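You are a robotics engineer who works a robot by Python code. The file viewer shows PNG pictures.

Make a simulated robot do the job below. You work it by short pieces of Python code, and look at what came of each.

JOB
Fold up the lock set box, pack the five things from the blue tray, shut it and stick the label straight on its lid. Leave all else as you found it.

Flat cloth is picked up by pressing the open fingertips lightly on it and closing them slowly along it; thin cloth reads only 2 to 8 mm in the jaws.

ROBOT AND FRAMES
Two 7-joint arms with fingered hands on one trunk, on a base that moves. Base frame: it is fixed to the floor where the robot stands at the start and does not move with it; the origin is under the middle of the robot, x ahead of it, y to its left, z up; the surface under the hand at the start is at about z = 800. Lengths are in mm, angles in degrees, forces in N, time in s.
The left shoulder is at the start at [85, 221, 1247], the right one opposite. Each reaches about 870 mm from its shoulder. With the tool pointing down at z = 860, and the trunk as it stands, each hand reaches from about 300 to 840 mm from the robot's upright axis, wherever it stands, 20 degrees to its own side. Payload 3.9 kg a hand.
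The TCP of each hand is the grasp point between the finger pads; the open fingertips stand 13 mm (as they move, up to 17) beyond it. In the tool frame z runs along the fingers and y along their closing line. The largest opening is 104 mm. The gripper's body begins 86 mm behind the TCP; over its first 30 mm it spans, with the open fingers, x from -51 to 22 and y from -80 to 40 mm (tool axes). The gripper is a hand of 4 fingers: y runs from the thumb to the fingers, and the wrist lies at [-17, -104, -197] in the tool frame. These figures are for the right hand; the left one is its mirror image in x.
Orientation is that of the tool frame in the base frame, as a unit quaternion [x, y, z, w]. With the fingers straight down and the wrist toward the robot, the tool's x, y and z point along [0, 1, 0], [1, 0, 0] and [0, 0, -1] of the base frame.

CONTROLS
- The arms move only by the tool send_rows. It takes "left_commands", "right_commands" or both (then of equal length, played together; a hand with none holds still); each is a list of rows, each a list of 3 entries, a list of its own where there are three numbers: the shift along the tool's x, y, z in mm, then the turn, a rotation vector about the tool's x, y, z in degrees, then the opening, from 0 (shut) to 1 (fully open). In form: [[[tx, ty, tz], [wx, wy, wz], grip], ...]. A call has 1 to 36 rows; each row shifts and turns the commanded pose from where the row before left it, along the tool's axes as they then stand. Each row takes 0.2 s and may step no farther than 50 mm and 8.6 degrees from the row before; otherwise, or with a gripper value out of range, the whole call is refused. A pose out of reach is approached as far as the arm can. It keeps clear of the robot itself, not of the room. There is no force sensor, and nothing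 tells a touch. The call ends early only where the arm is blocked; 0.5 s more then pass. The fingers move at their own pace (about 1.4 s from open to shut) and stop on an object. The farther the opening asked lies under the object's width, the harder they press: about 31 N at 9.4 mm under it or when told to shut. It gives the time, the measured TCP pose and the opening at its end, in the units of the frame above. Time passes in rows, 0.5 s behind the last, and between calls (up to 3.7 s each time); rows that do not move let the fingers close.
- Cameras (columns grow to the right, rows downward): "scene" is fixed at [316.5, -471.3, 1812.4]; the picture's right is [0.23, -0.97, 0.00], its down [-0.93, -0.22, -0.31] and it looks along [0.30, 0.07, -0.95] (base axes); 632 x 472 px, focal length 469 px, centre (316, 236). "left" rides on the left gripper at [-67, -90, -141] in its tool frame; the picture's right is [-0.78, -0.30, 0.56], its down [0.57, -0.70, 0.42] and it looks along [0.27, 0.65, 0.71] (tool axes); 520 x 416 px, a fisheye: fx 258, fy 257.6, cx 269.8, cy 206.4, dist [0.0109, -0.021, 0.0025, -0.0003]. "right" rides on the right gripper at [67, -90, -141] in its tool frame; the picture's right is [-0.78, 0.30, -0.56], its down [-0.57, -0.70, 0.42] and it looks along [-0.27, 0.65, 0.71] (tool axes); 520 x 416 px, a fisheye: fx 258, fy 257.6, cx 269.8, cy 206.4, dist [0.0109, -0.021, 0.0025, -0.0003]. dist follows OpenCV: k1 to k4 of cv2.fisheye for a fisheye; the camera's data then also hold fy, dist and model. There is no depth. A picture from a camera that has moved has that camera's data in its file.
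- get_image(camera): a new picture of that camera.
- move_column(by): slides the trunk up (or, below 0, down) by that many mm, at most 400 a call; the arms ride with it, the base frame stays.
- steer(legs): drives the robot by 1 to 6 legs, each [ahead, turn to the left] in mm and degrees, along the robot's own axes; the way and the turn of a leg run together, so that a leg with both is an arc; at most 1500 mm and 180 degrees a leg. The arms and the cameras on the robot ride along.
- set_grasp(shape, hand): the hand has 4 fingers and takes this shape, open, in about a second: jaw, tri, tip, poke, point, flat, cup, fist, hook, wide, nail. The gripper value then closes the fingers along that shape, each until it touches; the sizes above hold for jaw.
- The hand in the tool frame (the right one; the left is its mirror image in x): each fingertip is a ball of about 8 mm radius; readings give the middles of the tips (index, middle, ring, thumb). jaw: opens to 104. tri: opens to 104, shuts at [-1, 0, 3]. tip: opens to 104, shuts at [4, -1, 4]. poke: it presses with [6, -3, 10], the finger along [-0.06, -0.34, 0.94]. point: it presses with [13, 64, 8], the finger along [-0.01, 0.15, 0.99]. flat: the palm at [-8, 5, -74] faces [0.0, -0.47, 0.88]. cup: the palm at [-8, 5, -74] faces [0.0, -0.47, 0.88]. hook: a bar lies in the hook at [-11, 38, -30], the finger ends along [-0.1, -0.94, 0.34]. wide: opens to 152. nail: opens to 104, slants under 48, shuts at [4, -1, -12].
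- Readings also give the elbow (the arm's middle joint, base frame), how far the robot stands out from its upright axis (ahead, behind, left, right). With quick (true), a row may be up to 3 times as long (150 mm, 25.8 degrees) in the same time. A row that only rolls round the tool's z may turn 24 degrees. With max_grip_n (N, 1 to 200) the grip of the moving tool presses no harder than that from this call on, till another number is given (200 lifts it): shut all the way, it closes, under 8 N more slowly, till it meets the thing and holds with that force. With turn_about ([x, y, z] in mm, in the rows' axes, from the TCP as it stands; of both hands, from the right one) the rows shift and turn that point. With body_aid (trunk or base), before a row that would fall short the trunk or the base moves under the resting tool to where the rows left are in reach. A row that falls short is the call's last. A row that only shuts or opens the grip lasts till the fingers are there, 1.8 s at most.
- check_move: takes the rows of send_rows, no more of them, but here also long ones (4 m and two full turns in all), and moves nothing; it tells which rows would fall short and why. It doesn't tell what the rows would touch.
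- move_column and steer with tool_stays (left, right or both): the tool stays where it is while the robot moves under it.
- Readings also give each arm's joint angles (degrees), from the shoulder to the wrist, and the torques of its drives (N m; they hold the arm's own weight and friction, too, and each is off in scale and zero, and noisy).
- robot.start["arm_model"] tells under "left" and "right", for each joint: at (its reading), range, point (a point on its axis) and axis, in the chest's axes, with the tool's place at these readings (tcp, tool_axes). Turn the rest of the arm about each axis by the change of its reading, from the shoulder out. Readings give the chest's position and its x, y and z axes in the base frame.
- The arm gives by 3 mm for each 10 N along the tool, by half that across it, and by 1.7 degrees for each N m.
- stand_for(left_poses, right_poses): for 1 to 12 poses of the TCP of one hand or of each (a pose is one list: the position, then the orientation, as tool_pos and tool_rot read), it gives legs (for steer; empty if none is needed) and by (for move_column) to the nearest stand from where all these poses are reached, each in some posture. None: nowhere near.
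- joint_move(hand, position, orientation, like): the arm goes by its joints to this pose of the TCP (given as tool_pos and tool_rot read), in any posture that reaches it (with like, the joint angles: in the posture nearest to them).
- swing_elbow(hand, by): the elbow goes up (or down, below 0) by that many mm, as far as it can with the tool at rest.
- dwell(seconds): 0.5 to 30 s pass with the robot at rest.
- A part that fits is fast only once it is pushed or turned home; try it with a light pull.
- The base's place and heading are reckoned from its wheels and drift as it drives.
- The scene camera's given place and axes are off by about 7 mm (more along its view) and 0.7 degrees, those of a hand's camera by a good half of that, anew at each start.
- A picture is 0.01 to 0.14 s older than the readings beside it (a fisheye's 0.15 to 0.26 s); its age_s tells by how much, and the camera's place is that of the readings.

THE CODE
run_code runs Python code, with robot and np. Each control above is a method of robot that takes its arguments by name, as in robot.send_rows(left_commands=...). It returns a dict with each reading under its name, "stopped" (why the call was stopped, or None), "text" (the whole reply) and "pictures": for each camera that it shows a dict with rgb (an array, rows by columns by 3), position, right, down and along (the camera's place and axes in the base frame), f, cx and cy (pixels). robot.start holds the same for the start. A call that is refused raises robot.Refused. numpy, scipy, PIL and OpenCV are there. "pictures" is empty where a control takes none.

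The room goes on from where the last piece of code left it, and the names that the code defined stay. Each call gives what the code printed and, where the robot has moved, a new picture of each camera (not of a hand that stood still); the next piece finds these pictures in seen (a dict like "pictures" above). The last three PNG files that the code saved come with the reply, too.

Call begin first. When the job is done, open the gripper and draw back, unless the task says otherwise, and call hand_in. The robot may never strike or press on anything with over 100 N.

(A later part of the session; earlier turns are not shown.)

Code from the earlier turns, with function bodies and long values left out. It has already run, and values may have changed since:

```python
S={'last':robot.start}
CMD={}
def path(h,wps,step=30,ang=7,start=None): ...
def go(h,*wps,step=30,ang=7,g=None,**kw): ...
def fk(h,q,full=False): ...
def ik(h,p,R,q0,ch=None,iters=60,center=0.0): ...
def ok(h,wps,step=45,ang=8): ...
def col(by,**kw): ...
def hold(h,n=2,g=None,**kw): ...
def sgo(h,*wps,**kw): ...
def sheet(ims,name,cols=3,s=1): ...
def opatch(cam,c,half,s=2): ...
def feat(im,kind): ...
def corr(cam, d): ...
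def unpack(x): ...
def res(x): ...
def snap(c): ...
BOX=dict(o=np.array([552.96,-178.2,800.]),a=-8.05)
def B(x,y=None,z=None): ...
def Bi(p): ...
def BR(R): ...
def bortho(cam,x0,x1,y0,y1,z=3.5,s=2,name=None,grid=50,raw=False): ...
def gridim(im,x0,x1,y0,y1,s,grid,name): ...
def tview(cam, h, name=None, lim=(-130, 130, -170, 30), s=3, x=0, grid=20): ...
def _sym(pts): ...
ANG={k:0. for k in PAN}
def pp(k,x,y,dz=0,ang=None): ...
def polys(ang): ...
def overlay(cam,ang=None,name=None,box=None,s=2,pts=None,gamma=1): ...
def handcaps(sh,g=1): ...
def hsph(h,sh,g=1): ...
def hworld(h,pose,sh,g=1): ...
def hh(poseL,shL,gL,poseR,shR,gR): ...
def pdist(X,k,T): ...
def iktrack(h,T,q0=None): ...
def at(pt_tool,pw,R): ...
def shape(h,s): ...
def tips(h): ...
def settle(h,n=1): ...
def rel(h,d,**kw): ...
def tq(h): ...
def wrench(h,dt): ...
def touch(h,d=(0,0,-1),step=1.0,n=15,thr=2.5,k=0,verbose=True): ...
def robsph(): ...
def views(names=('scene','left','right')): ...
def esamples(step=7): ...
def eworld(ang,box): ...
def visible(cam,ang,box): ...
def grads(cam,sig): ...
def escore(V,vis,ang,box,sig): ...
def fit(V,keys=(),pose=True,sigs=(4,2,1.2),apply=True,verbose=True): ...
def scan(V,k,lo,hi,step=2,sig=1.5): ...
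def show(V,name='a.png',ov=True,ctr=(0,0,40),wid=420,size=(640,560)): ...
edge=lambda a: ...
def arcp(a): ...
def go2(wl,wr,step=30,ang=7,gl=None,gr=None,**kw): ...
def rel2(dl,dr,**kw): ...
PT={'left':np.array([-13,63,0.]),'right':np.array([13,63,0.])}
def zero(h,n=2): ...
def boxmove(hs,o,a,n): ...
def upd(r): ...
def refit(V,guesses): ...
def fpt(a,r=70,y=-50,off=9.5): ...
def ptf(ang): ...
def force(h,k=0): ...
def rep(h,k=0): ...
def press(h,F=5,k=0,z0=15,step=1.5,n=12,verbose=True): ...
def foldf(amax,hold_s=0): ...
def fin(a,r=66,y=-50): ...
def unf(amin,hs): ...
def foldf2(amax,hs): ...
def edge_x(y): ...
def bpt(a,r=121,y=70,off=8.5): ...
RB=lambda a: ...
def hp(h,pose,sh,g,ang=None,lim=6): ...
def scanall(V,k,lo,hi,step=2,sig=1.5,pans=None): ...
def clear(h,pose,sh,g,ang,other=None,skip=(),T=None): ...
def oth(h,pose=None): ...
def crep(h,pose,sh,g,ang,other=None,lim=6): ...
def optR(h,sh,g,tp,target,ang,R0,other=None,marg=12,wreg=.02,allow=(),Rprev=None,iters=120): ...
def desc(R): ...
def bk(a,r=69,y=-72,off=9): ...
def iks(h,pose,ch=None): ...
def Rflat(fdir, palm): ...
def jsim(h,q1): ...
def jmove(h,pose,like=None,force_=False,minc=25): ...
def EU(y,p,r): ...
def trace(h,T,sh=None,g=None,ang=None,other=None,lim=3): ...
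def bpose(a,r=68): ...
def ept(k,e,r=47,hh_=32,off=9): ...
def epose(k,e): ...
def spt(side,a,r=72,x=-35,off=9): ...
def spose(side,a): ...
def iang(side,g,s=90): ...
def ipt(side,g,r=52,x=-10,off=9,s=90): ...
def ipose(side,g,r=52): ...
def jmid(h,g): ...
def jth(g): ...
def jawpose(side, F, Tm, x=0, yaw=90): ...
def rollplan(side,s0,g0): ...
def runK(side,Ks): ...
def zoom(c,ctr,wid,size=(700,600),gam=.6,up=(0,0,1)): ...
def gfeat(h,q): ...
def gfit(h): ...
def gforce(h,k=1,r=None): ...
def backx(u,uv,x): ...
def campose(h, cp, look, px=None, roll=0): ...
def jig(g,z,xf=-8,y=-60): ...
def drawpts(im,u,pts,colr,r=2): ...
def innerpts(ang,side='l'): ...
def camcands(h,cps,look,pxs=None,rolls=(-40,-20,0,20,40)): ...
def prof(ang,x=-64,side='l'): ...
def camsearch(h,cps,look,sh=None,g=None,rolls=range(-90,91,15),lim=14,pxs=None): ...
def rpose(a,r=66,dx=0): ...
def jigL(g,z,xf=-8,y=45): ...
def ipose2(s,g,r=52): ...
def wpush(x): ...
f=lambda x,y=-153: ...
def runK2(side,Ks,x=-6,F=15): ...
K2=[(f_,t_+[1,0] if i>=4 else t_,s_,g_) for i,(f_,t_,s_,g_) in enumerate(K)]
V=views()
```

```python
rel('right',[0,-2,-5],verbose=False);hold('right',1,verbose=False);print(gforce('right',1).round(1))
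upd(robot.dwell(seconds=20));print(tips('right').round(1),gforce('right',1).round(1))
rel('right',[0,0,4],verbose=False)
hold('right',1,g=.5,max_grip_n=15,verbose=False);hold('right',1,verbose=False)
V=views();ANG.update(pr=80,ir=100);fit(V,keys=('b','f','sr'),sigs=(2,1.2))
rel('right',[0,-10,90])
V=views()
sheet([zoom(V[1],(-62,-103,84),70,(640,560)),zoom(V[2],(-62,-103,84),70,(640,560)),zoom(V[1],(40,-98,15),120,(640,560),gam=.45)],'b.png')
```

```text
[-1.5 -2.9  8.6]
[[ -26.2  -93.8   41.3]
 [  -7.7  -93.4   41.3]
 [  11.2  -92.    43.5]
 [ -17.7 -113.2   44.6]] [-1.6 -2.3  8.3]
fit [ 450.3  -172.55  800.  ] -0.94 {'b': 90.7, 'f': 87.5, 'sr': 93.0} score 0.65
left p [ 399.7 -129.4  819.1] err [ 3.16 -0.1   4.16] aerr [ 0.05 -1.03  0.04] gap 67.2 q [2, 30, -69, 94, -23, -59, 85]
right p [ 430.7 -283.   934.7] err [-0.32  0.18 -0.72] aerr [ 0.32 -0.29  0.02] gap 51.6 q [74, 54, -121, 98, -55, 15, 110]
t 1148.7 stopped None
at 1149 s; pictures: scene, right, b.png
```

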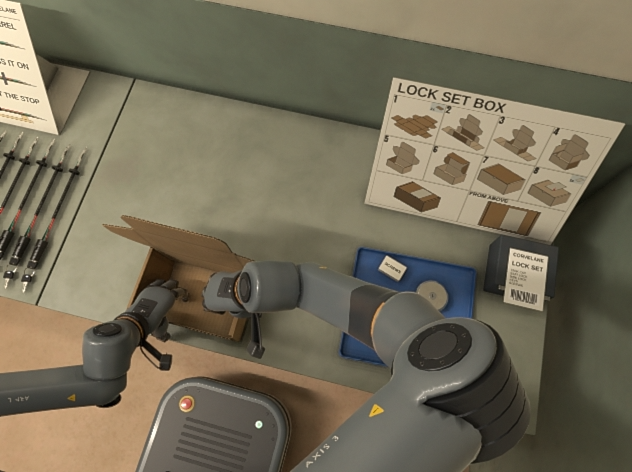

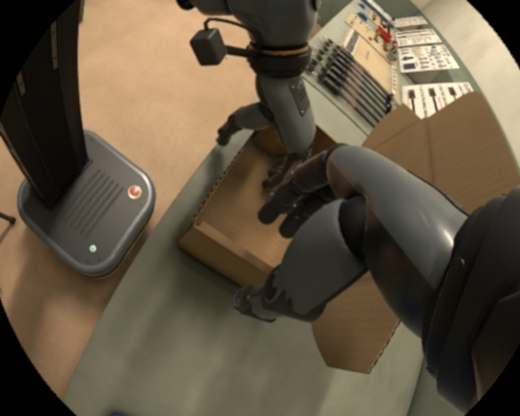

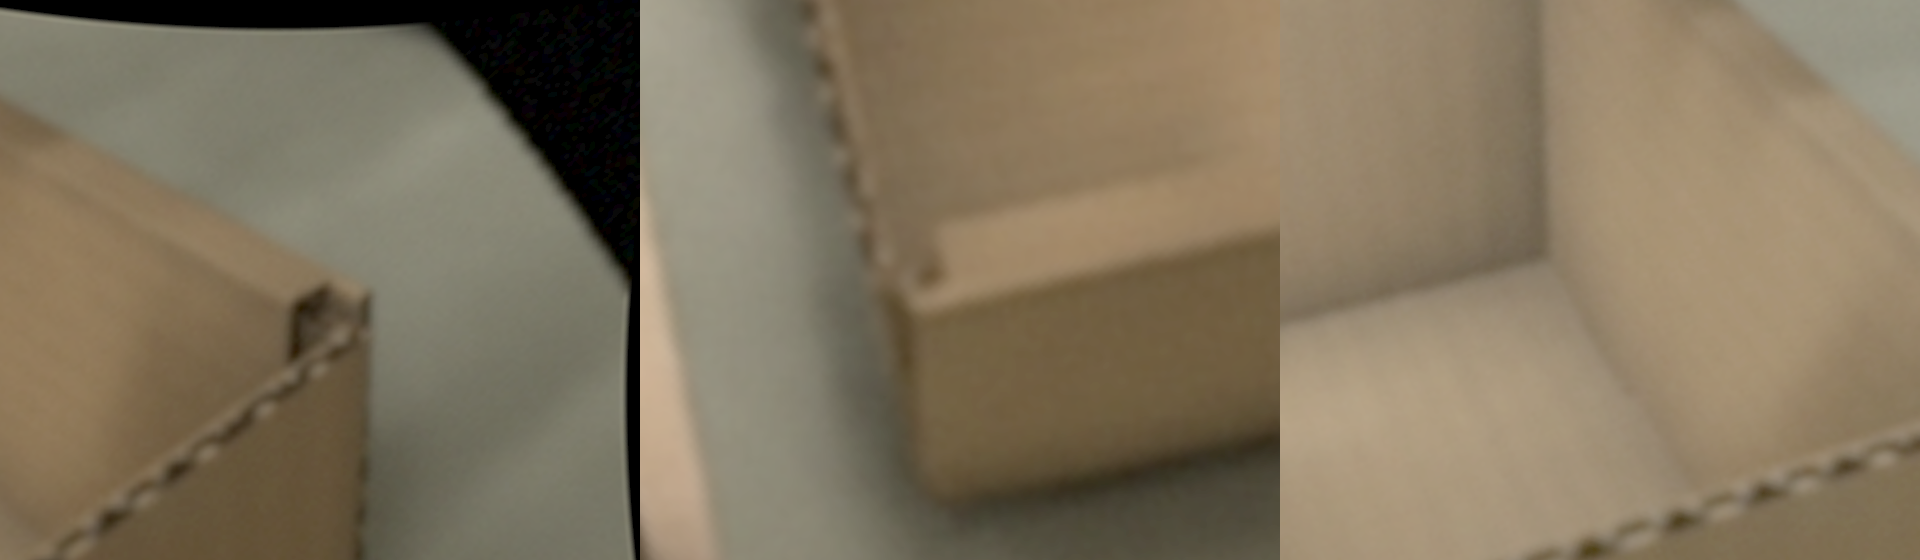

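```python
zc=Bi(CMD['left'][0]+CMD['left'][1].apply(jmid('left',.66)))
rel('left',[0,0,8],verbose=False)
hold('left',1,g=.9,verbose=False)
rel('left',[-6,0,115],verbose=False)
go('right',(B(-15,-190,160),EU(90,-10,0)))
V=views();fit(V,keys=('b','f','sr','sl'),sigs=(3,2,1.2));show(V,'a.png',ctr=(0,0,60),wid=350)
```

```text
left p [ 391.4 -127.9  938.1] err [0.86 1.3  0.16] aerr [ 0.05 -0.22  0.12] gap 93.3 q [1, 37, -67, 120, -17, -76, 76]
right p [ 433.7 -365.4  958.6] err [ 1.51 -3.12 -1.4 ] aerr [ 0.1  -0.04  0.02] gap 51.6 q [41, 74, -90, 97, -31, 34, 64]
t 1152.5 stopped None
fit [ 448.85 -169.8   800.  ] -0.99 {'b': 90.4, 'f': 89.2, 'sr': 90.7, 'sl': 89.8} score 0.64
at 1152 s; pictures: scene, right, left, a.png
```

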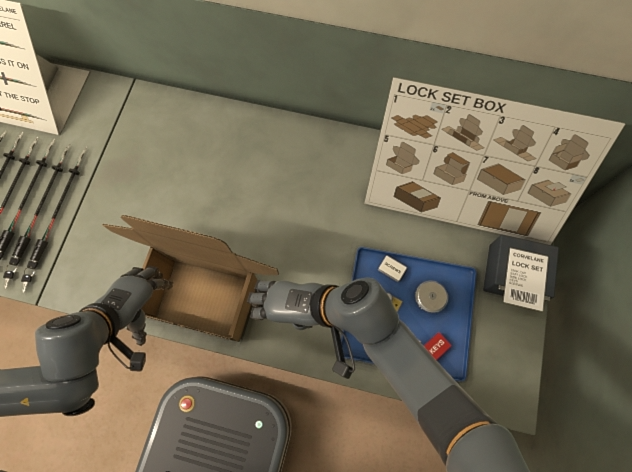

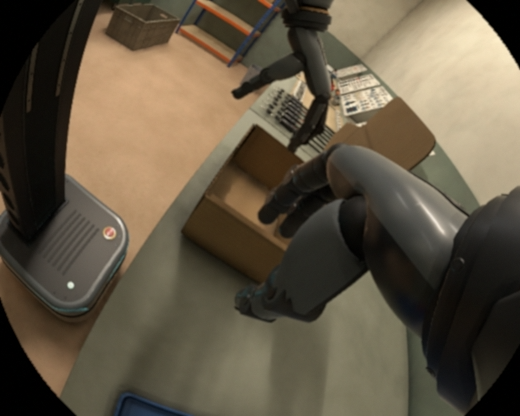

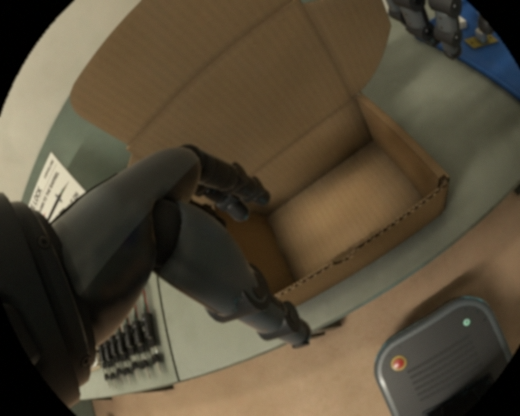

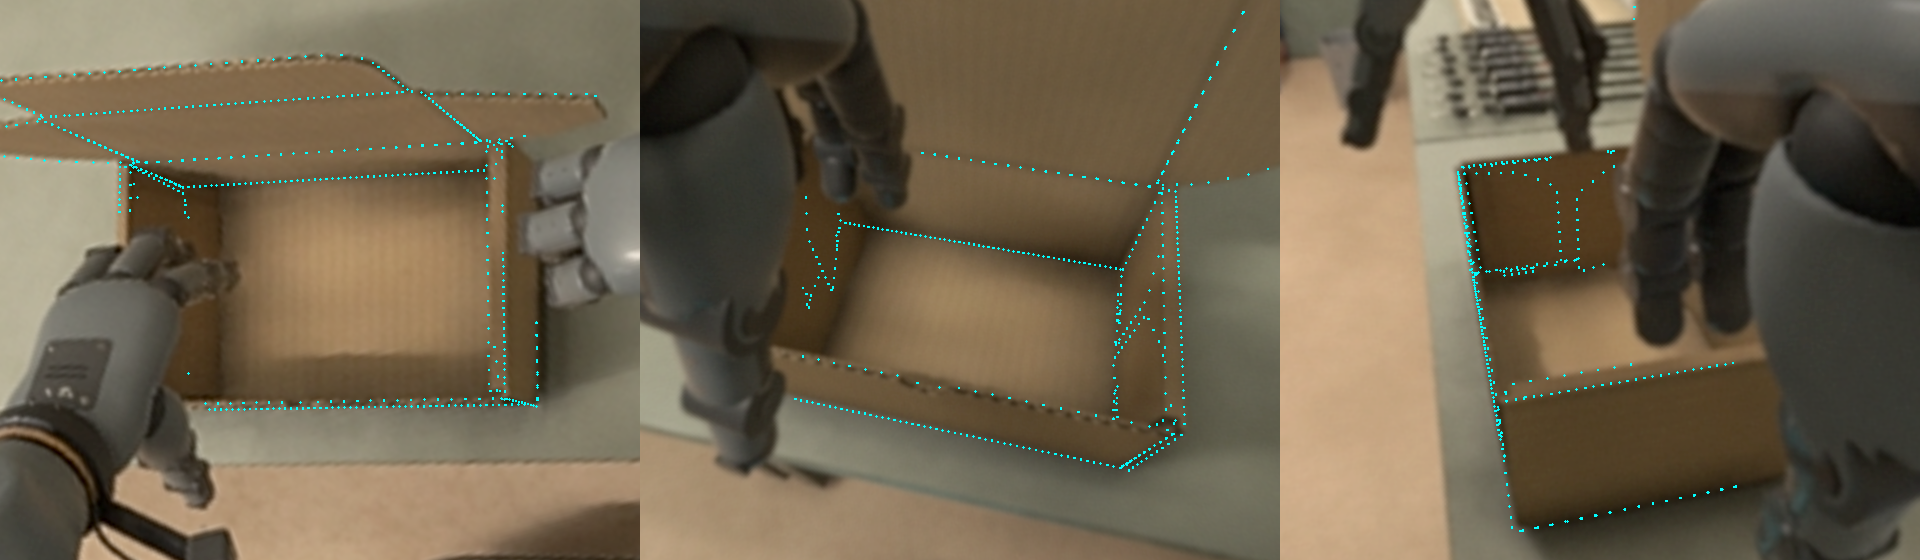

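```python
ANG.update(efl=92,ebl=92,efr=90,ebr=90,pr=88,ir=92)
rel('left',[-20,60,20],verbose=False)
V=views()
ANG['pl']=60;scanall(V,'il',90,125,step=2,pans=['il'])
ims=[]
for c in V:
    im=zoom(c,(0,90,40),200,(640,560),gam=.5);u=S['z']
    im=drawpts(im,u,innerpts(dict(ANG,pl=60,il=105)),(255,0,0),1.5)
    im=drawpts(im,u,innerpts(dict(ANG,pl=90,il=90)),(0,255,0),1.5)
    ims.append(im)
sheet(ims,'a.png')
```

```text
scan il [(0.72, 98), (0.72, 100), (0.72, 94), (0.72, 96)]
at 1154 s; pictures: scene, left, a.png
```

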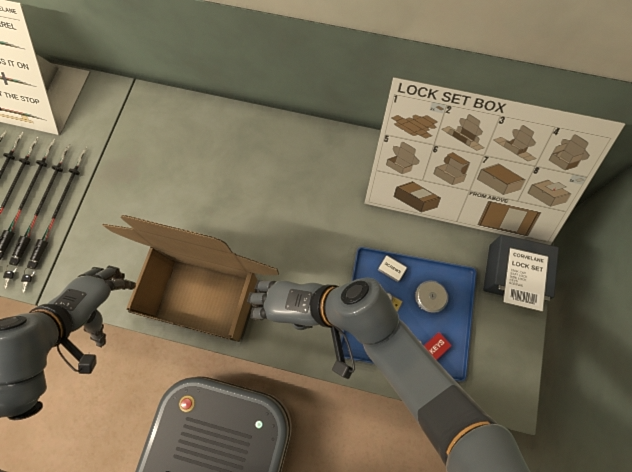

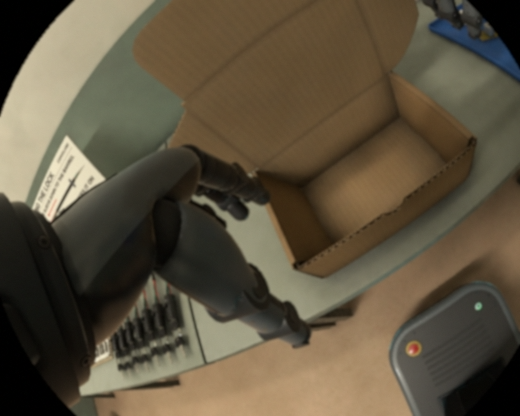

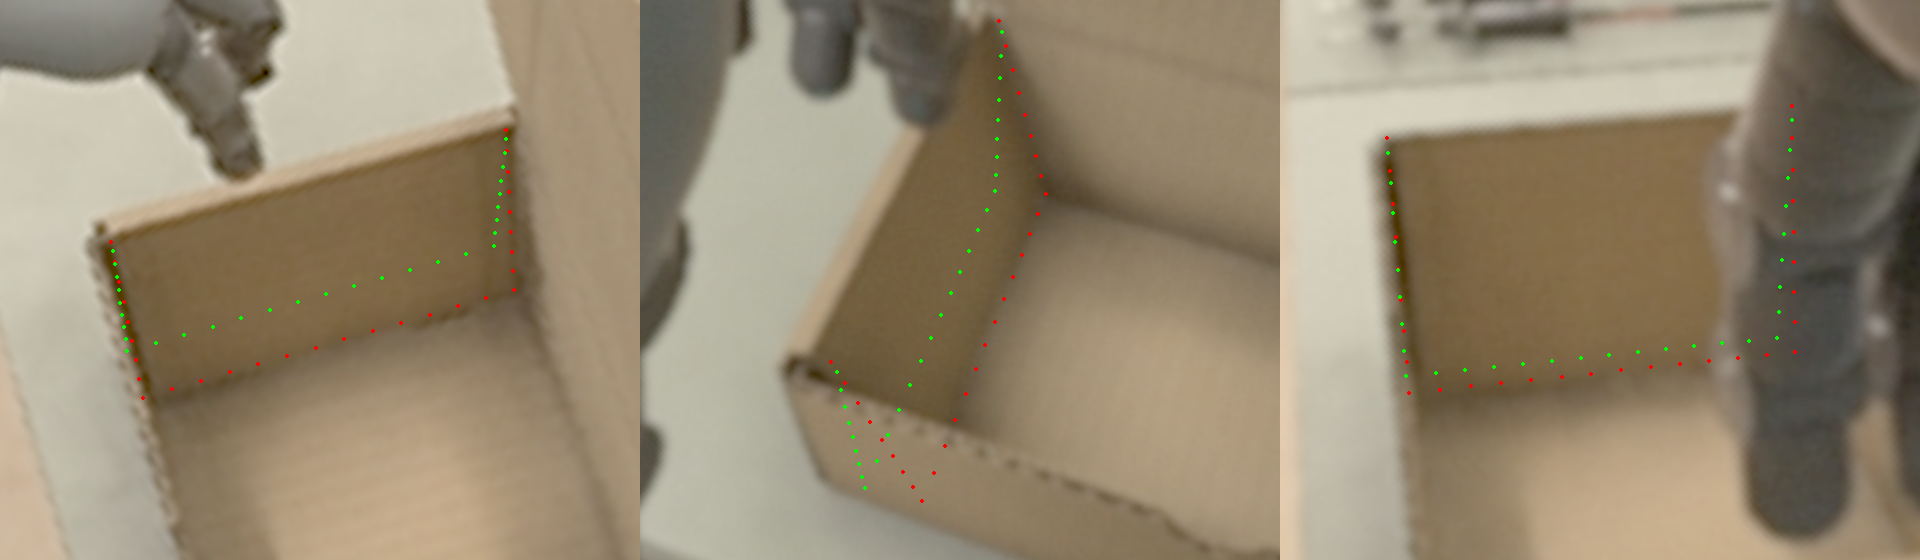

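```python
ANG.update(pl=59,il=105)
AC=dict(ANG,pl=75,il=105)
LP=(B(2,107.5,98),EU(-90,0,0))
print(crep('left',LP,'jaw',0,AC,None,lim=12),iks('left',LP)[:1])
Xo,ro,_=hworld('left',LP,'jaw',0)
for sh,tp,e0 in(('point',PT['right'],(60,-15,0)),('point',PT['right'],(30,-5,-20)),('point',PT['right'],(85,-15,0))):
  for x in(-30,-10):
    tg=B(x,93,35)
    R,c=optR('right',sh,1,tp,tg,AC,EU(*e0),other=(Xo,ro),allow=[('index','il'),('index','efl'),('index','ebl')])
    P_=at(tp,tg,R);print(sh,x,np.round(desc(R)),round(c,1),crep('right',P_,sh,1,AC,(Xo,ro),lim=10),hh(LP,'jaw',0,P_,sh,1),iks('right',P_)[:1])
```

```text
['middle-ebl:10', 'ring-ebl:8', 'index-sl:2', 'middle-sl:2', 'ring-sl:6', 'thumb-sl:2', 'index-pl:-3', 'middle-pl:-3', 'ring-pl:1', 'thumb-pl:2', 'index-il:-3', 'middle-il:-3', 'ring-il:1', 'thumb-il:7'] [(57, [38, 58, -83, 87, -63, 32, 94], [286.0, 253.0, 1291.0])]
point -30 [74. -1. 11.] 57.6 ['thumb-f:4', 'index-efl:1', 'index-sl:6', 'index-il:-2'] (18.2, 'index', 'index') [(55, [41, 32, -92, 89, 61, -21, -5], [304.0, -514.0, 1223.0])]
point -10 [57.  0. 24.] 16.8 ['thumb-f:9', 'index-efl:-0', 'index-ebl:7', 'index-sl:6', 'index-il:-2'] (17.4, 'index', 'index') [(55, [35, 32, -86, 87, 63, -20, 8], [283.0, -518.0, 1207.0])]
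point -30 [46.  4.  2.] 563.5 ['middle-f:-1', 'thumb-f:-8', 'index-efl:1', 'index-sl:6', 'index-pl:8', 'index-il:-2'] (20.8, 'index', 'index') [(49, [15, 27, -78, 95, -2, -44, 43], [189.0, -504.0, 1153.0])]
point -10 [62. -5. 16.] 52.4 ['thumb-f:9', 'index-efl:-0', 'index-ebl:7', 'index-sl:6', 'index-il:-2'] (16.8, 'index', 'index') [(55, [37, 33, -92, 87, 49, -12, 15], [288.0, -521.0, 1213.0])]
point -30 [ 84. -15.   4.] 0.3 ['index-efl:1', 'index-sl:6', 'index-il:-2'] (26.6, 'index', 'index') [(54, [33, 31, -80, 83, 96, -20, -59], [278.0, -515.0, 1201.0])]
point -10 [ 86. -15.  -4.] 0.3 ['index-efl:-0', 'index-ebl:7', 'index-sl:6', 'index-il:-2'] (20.9, 'index', 'index') [(53, [29, 30, -76, 83, 85, -19, -60], [261.0, -515.0, 1190.0])]
at 1154 s; pictures: none, as the robot has not moved
```

```python
shape('right','point')
RP=lambda y,z=35: at(PT['right'],B(-25,y,z),EU(85,-15,0))
hold('left',1,g=0,max_grip_n=31,verbose=False)
wl=[(B(-30,130,150),EU(-50,0,0)),(B(2,107.5,135),EU(-90,0,0))]
T=path('left',wl);print(trace('left',T),iktrack('left',T))
sgo('left',*wl,verbose=False)
w=[RP(-20,150),RP(50,120),RP(62,35)]
T=path('right',w);print(trace('right',T),iktrack('right',T))
sgo('right',*w)
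V=views();fit(V,keys=('b','f','sl'),sigs=(2,1.2));show(V,'a.png',ctr=(0,70,60),wid=300)
print(tips('left').round(1),tips('right')[0])
```

```text
{} (np.float64(0.0), 14, [69, 63, -111, 114, 100, -15, -46], array([ 347.,  239., 1396.]))
{} (np.float64(0.0), 46, [30, 34, -85, 68, -34, 22, 62], array([ 257., -528., 1195.]))
left p [452.6 -62.2 936. ] err [-0.11  0.15  1.  ] aerr [-0.12 -0.23  0.42] gap 0.1 q [90, 50, -142, 113, 77, 11, -12]
right p [ 434.9 -169.8  818.5] err [ 3.4  -0.55 -0.19] aerr [ 0.19  0.09 -0.01] gap 0.2 q [31, 34, -88, 68, -27, 21, 58]
t 1165.0 stopped None
fit [ 448.15 -170.8   800.  ] -1.11 {'b': 90.5, 'f': 87.4, 'sl': 92.5} score 0.71
[[ -4.6 105.4 131.9]
 [ 12.4 107.  132.8]
 [ 32.7 105.6 135.4]
 [  2.6 109.8 135.2]] [-19.98  59.3   31.3 ]
at 1165 s; pictures: scene, right, left, a.png
```

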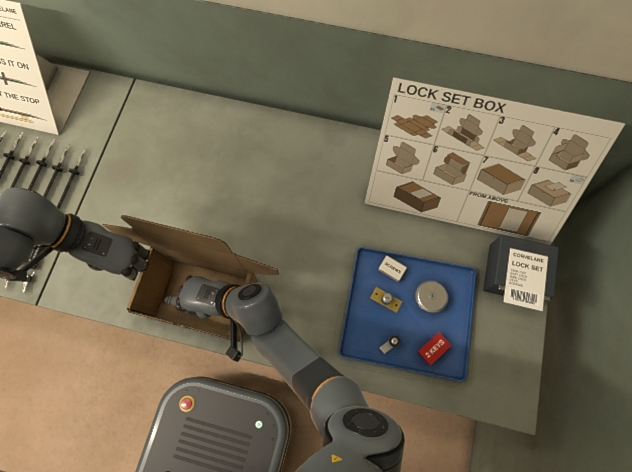

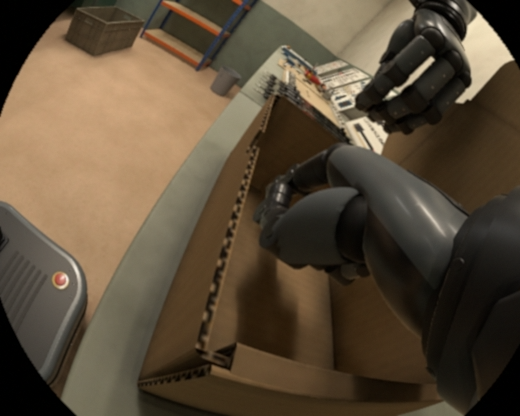

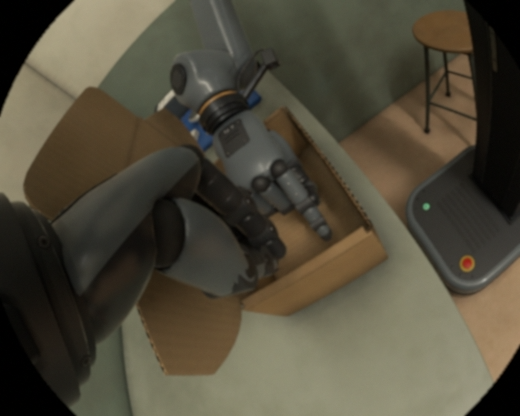

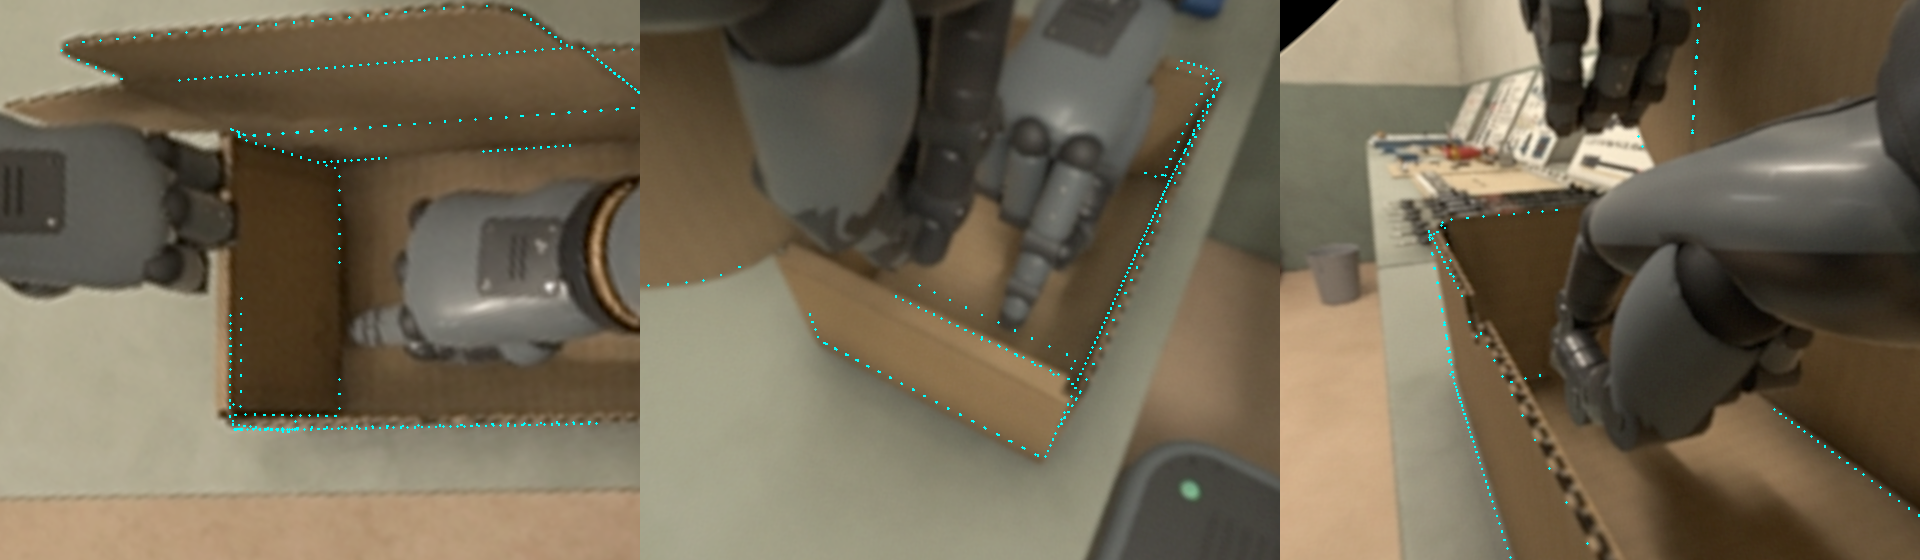

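```python
ANG.update(sl=88.5,f=89);fit(V,keys=('b',),sigs=(2,1.2))
ims=[]
for c,ctr,wd in((V[1],(-35,104,85),90),(V[0],(-20,104,85),140),(V[2],(-45,104,85),90)):
    im=zoom(c,ctr,wd,(640,560),gam=.6);u=S['z']
    im=drawpts(im,u,[pp('sl',x,191.5,-1.5) for x in np.linspace(-68,68,18)],(255,0,0),1.5)
    im=drawpts(im,u,[pp('pl',x,199.5,-1.5) for x in np.linspace(-64,64,18)],(0,255,0),1.5)
    im=drawpts(im,u,[pp('sl',x,108.3,-1.5) for x in np.linspace(-68,68,18)],(0,0,255),1.5)
    ims.append(im)
sheet(ims,'a.png');print(pp('sl',0,191.5,-1.5),pp('pl',0,199.5,-1.5),S['last']['left_fingertips'])
```

```text
fit [ 448.05 -170.8   800.  ] -1.17 {'b': 90.4} score 0.71
[  0.   111.98  85.13] [  0.   104.54  90.73] [[-7.0, 3.2, 4.1], [10.0, 1.8, 3.2], [30.3, 3.3, 0.7], [0.3, -1.1, 0.8]]
at 1165 s; pictures: a.png
```

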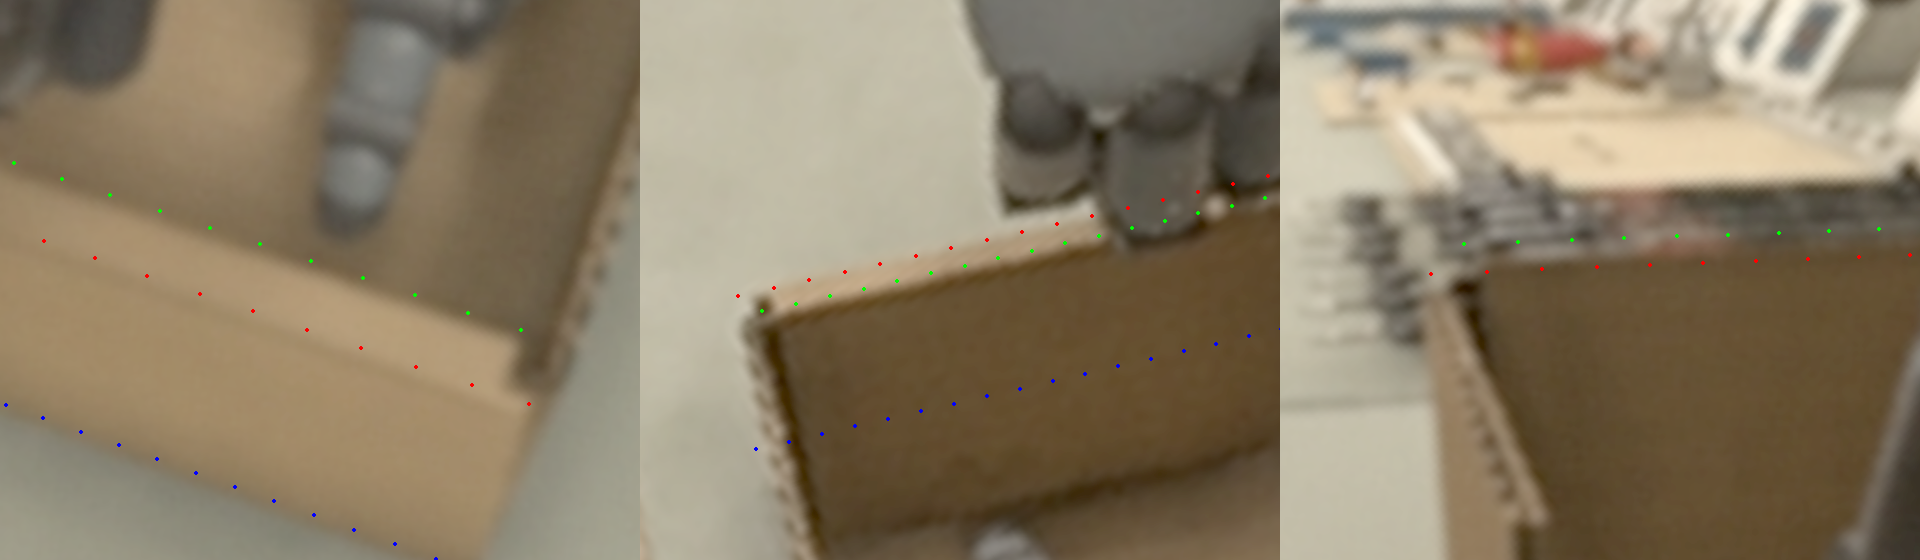

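```python
go('left',(B(0,106,108),EU(-90,0,0)),verbose=False)
press('left',F=3.5,k=0,z0=101,step=1,n=10)
print(tips('left').round(1))
zero('right',1)
for y in (72,78,83,88,91,94):
    go('right',RP(y,36),verbose=False);print(y,tips('right')[0].round(1),force('right',0).round(1),tips('left')[0].round(1),force('left',0).round(1))
V=views();ANG.update(pl=70,il=110);fit(V,keys=('b',),sigs=(2,1.2));show(V,'a.png',ctr=(0,90,60),wid=220)
```

```text
Traceback (most recent call last):
  File "code162", line 3, in <module>
    press('left',F=3.5,k=0,z0=101,step=1,n=10)
    ~~~~~^^^^^^^^^^^^^^^^^^^^^^^^^^^^^^^^^^^^^
  File "code41", line 13, in press
    zero(h,1)
    ~~~~^^^^^
  File "code31", line 4, in zero
    T0[h]=np.mean([(hold(h,1,verbose=False),tq(h))[1] for i in range(n)],0)
    ~~^^^
TypeError: list indices must be integers or slices, not str
at 1167 s; pictures: scene, left
```

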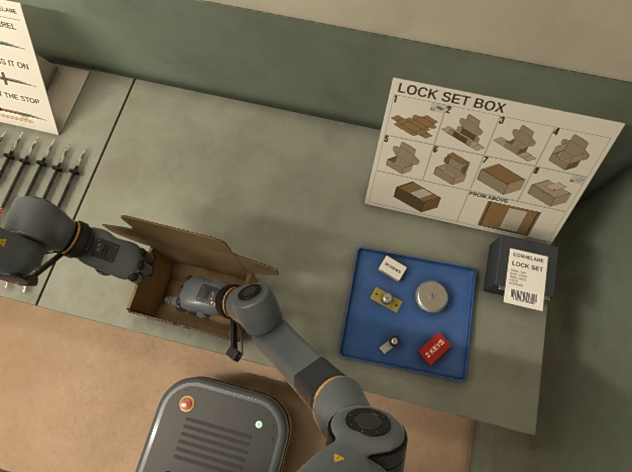

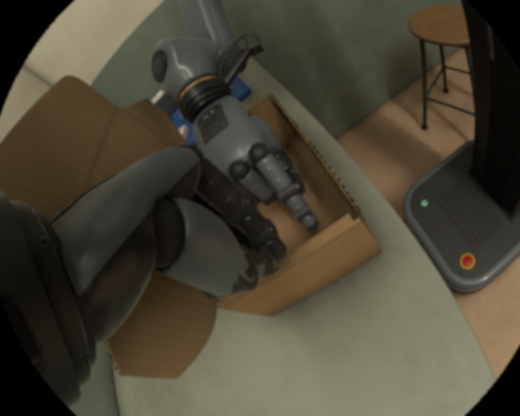

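```python
T0={}
import types,dis
used=set()
for n_,f_ in list(globals().items()):
    if isinstance(f_,types.FunctionType):
        st=[f_.__code__]
        while st:
            co=st.pop();st+=[k for k in co.co_consts if isinstance(k,types.CodeType)]
            used|={i.argval for i in dis.get_instructions(co) if i.opname=='LOAD_GLOBAL'}
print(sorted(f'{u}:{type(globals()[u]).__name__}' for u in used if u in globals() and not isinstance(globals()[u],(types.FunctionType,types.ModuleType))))
press('left',F=3.5,k=0,z0=101,step=1,n=10)
print(tips('left').round(1))
zero('right',1)
for y in (72,78,83,88,91,94):
    go('right',RP(y,36),verbose=False);print(y,tips('right')[0].round(1),force('right',0).round(1),tips('left')[0].round(1),force('left',0).round(1))
V=views();ANG.update(pl=70,il=110);fit(V,keys=('b',),sigs=(2,1.2));show(V,'a.png',ctr=(0,90,60),wid=220)
```

```text
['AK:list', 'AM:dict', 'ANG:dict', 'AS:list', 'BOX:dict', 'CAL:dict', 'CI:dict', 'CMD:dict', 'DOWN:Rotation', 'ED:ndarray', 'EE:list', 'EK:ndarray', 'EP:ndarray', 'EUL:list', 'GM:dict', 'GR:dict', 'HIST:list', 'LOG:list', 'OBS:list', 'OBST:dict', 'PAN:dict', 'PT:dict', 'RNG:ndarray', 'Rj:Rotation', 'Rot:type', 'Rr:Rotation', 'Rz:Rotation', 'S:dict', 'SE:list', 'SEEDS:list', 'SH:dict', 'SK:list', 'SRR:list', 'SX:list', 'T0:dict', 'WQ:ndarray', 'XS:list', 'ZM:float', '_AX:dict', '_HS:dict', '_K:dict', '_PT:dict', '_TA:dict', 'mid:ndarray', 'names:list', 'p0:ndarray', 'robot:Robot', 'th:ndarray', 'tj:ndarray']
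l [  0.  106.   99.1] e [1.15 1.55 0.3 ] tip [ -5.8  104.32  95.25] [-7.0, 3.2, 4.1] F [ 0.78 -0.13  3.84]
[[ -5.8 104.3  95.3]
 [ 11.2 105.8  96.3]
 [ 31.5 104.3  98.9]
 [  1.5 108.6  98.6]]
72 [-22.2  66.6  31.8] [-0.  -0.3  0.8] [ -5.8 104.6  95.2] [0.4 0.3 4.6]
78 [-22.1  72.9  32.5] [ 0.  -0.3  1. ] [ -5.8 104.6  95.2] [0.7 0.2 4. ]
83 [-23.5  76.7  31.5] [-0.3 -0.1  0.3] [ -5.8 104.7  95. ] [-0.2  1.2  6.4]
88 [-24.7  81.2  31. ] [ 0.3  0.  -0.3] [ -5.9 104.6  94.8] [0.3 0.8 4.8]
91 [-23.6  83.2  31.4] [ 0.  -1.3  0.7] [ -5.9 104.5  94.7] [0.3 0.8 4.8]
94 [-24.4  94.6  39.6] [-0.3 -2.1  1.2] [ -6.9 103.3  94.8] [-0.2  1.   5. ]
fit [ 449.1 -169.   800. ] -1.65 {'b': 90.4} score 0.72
at 1174 s; pictures: scene, right, left, a.png
```

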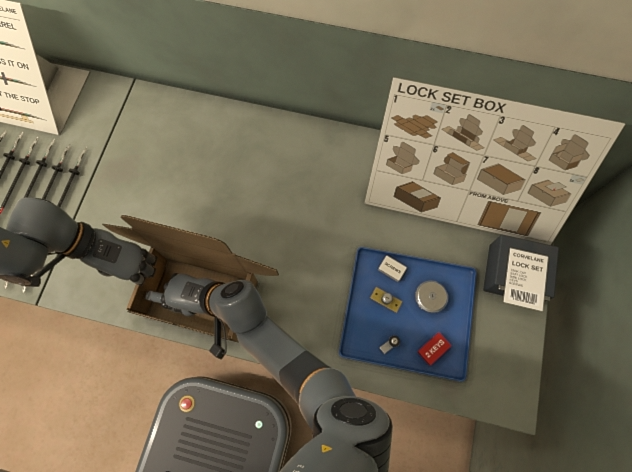

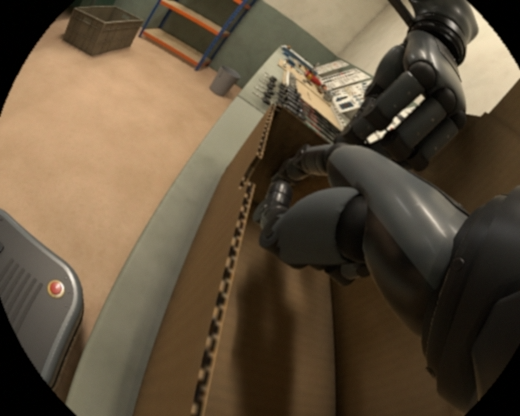

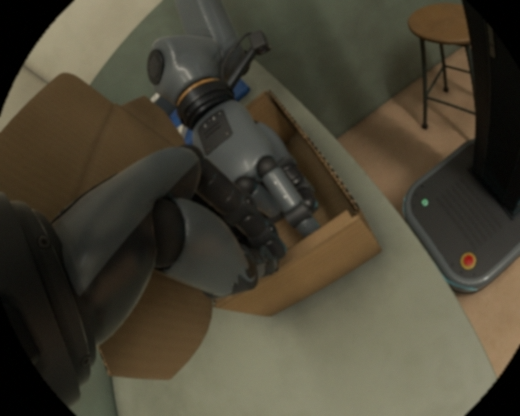

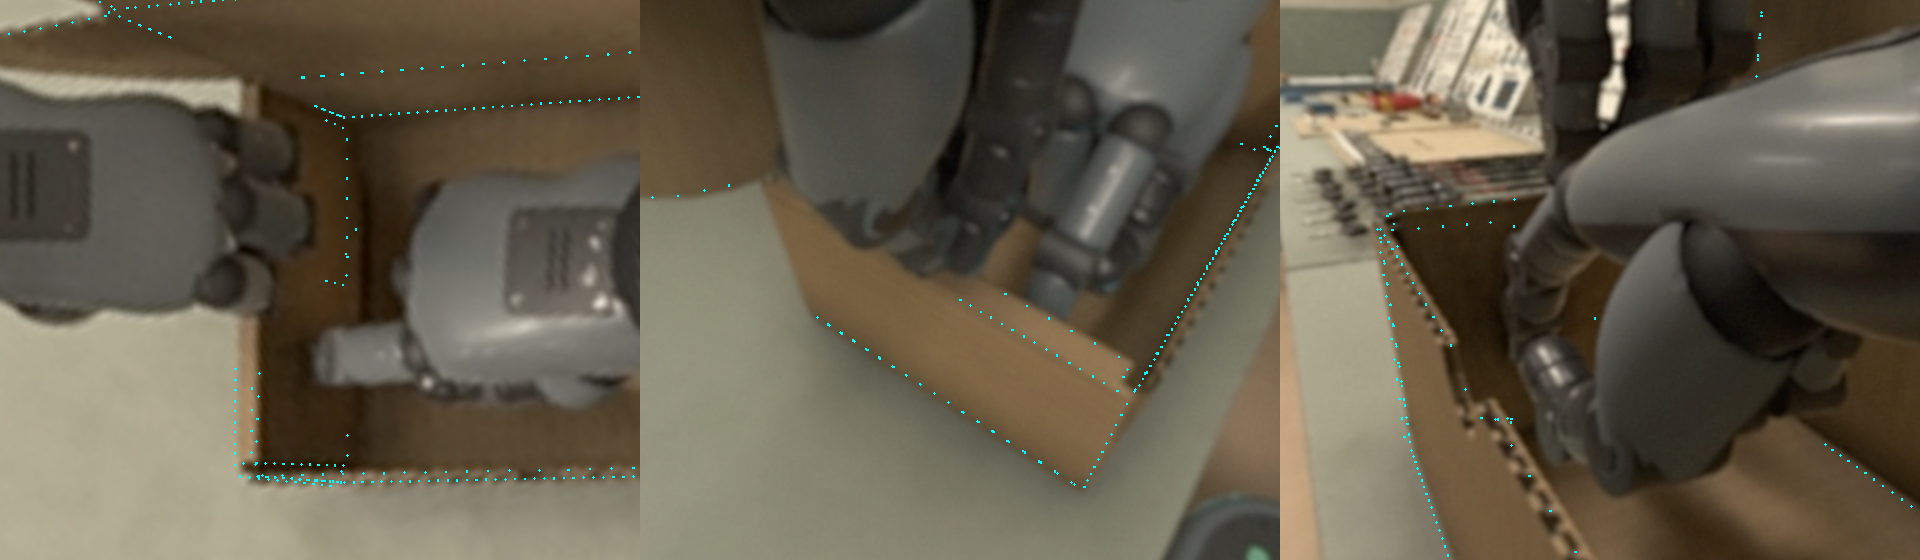

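```python
go('right',RP(96,36),verbose=False);hold('right',1,verbose=False);print(tips('right')[0].round(1),force('right',0).round(1),tips('left')[0].round(1),force('left',0).round(1))
for i in range(7):
    rel('left',[0,0,-1.5],verbose=False);F_=force('left',0);print(tips('left')[:2].round(1).tolist(),F_.round(1),tips('right')[0].round(1),force('right',0).round(1))
    if F_[2]>28: break
V=views();fit(V,keys=('b',),sigs=(2,1.2));show(V,'a.png',ctr=(0,90,60),wid=220)
```

```text
[-24.9  92.9  33.7] [-0.2 -1.1  0.5] [ -8.8 101.7  94.6] [0.1 0.2 3.1]
[[-8.8, 101.6, 94.6], [8.2, 103.2, 95.6]] [-0.7  1.3  6.3] [-24.9  93.8  34.5] [-0.1 -0.7  0.6]
[[-8.8, 101.3, 94.2], [8.2, 102.9, 95.3]] [-0.4  1.3  7. ] [-25.   93.7  34.6] [-0.1 -0.6  0.5]
[[-8.2, 102.3, 93.6], [10.6, 104.5, 95.9]] [-0.   0.1  8.8] [-25.2  93.6  34.7] [ 0.  -0.9  0.9]
[[-7.7, 100.0, 93.7], [11.1, 102.2, 95.9]] [-0.7  1.5 13.5] [-25.4  93.5  34.7] [-0.1 -1.7  1.2]
[[-8.2, 100.0, 93.0], [9.3, 103.8, 94.8]] [ 1.7  0.4 13.1] [-26.   93.3  34.7] [-0.3 -1.6  0.9]
[[-8.2, 98.7, 91.5], [10.0, 102.3, 95.2]] [ 2.1 -1.1 12.8] [-25.9  93.2  34.8] [-0.  -0.8  0.6]
[[-8.1, 98.1, 91.5], [9.4, 102.9, 94.8]] [ 0.5 -0.3 18. ] [-26.3  92.9  35. ] [-0.  -1.2  0.9]
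fit [ 448.6 -168.8  800. ] -1.77 {'b': 90.3} score 0.72
at 1178 s; pictures: scene, right, left, a.png
```

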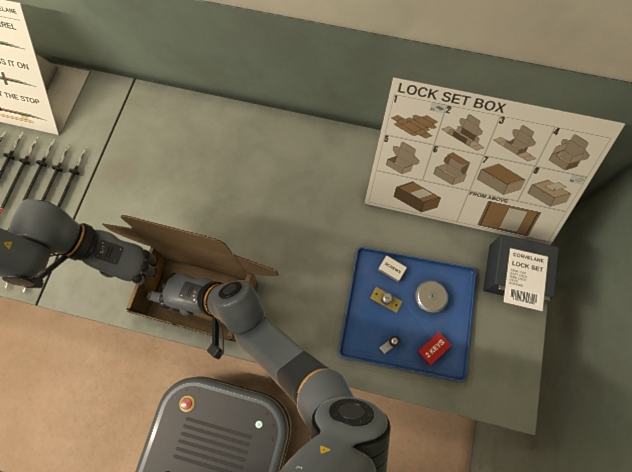

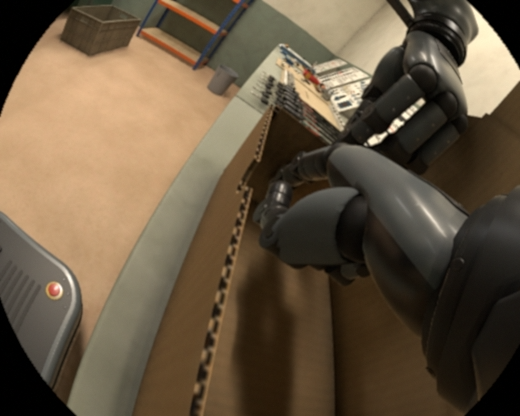

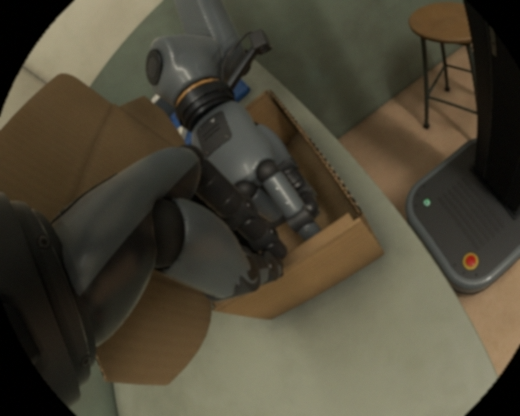

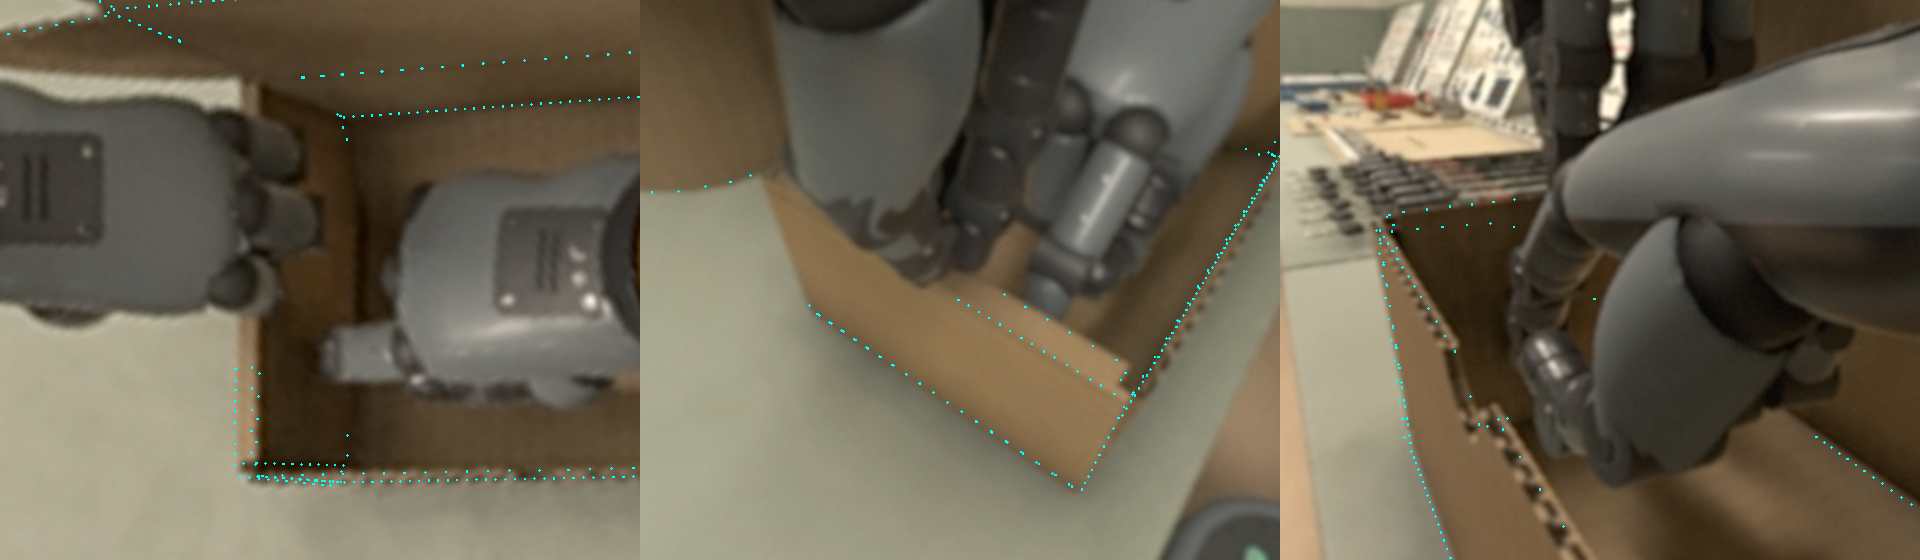

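```python
for i in range(8):
    rel('right',[0,1.5,0],verbose=False);F_=force('right',0);print(tips('right')[0].round(1),F_.round(1),S['last']['right_fingertips'][0],tips('left')[:3].round(1).tolist(),force('left',1).round(1))
    if F_[1]<-6: break
V=views();fit(V,keys=('b',),sigs=(2,1.2));show(V,'a.png',ctr=(0,90,60),wid=220)
```

```text
[-25.4  93.2  34.4] [-0.8 -3.   1.1] [13.0, 61.3, -0.4] [[-7.8, 97.9, 91.5], [9.7, 102.7, 94.8], [27.9, 100.8, 95.8]] [-0.5 -0.2 17.8]
[-25.4  93.1  32.1] [-0.8 -4.3  1.1] [13.3, 60.8, 1.6] [[-8.6, 98.0, 90.6], [8.9, 102.8, 93.9], [27.1, 100.9, 94.9]] [-0.   0.1 17.2]
[-25.7  93.3  32.9] [-0.8 -5.8  0.3] [13.3, 60.8, 1.6] [[-8.6, 99.7, 90.2], [8.9, 103.2, 93.8], [27.1, 101.3, 94.8]] [-0.5  1.5 18.7]
[-24.9  94.7  32.7] [-0.6 -6.3 -0.1] [13.3, 60.8, 1.6] [[-6.9, 99.8, 92.6], [10.6, 103.3, 96.2], [28.8, 101.4, 97.2]] [-0.2  2.9 18.2]
fit [ 448.7 -167.4  800. ] -2.31 {'b': 90.5} score 0.72
at 1181 s; pictures: scene, right, a.png
```

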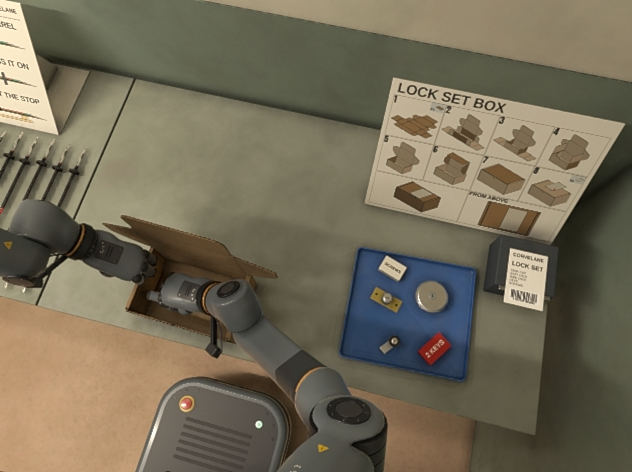

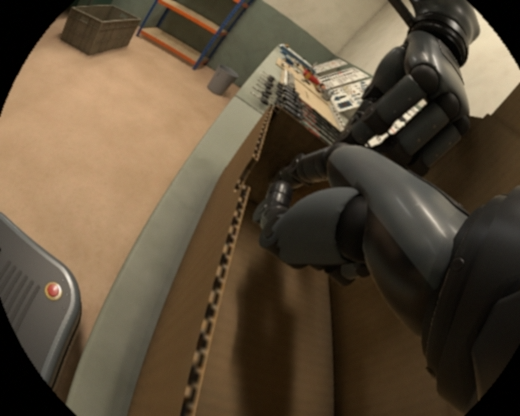

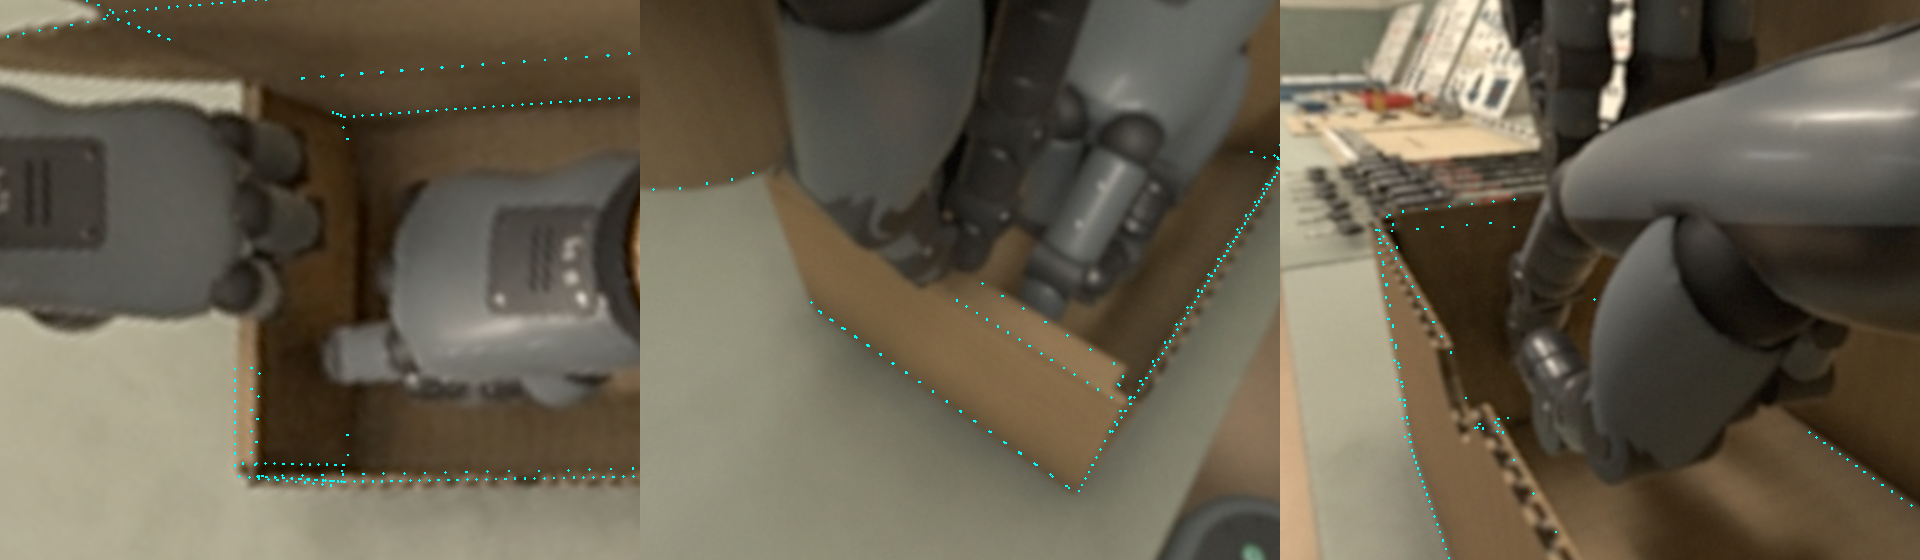

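```python
rel('right',[0,-2,0],verbose=False)
for i in range(4):
    rel('left',[0,0,1.5],verbose=False);print(tips('right')[0].round(1),force('right',0).round(1),tips('left')[:3].round(1).tolist(),force('left',1).round(1))
V=views();fit(V,keys=('b',),sigs=(2,1.2))
ims=[]
for c,ctr,wd in((V[0],(-20,100,40),170),(V[2],(-50,100,20),90),(V[1],(-55,104,84),60)):
    im=zoom(c,ctr,wd,(640,560),gam=.42);u=S['z']
    im=drawpts(im,u,innerpts(dict(ANG,sl=90,pl=90,il=90)),(0,255,0),1.2)
    ims.append(im)
sheet(ims,'a.png')
```

```text
[-26.9  93.5  34.4] [-1.2 -5.4 -2.4] [[-7.7, 98.7, 92.7], [9.7, 102.4, 96.3], [27.9, 100.7, 97.2]] [-1.   3.6 16.3]
[-25.4  93.9  33.8] [-1.4 -5.8 -1.8] [[-7.6, 98.4, 91.5], [9.5, 103.2, 94.6], [28.8, 100.1, 96.4]] [-1.1  4.8 15. ]
[-25.4  94.5  35.1] [-0.8 -5.8 -1.6] [[-8.2, 99.7, 92.5], [9.4, 104.3, 95.7], [28.3, 98.9, 97.5]] [ 0.6  5.  11.1]
[-25.1  94.8  35.3] [-0.7 -5.4 -0.9] [[-7.2, 100.9, 93.1], [10.4, 105.1, 94.4], [29.3, 99.7, 98.4]] [-0.8  4.5  9.2]
fit [ 443.85 -164.    800.  ] -4.67 {'b': 90.1} score 0.74
at 1185 s; pictures: scene, right, a.png
```

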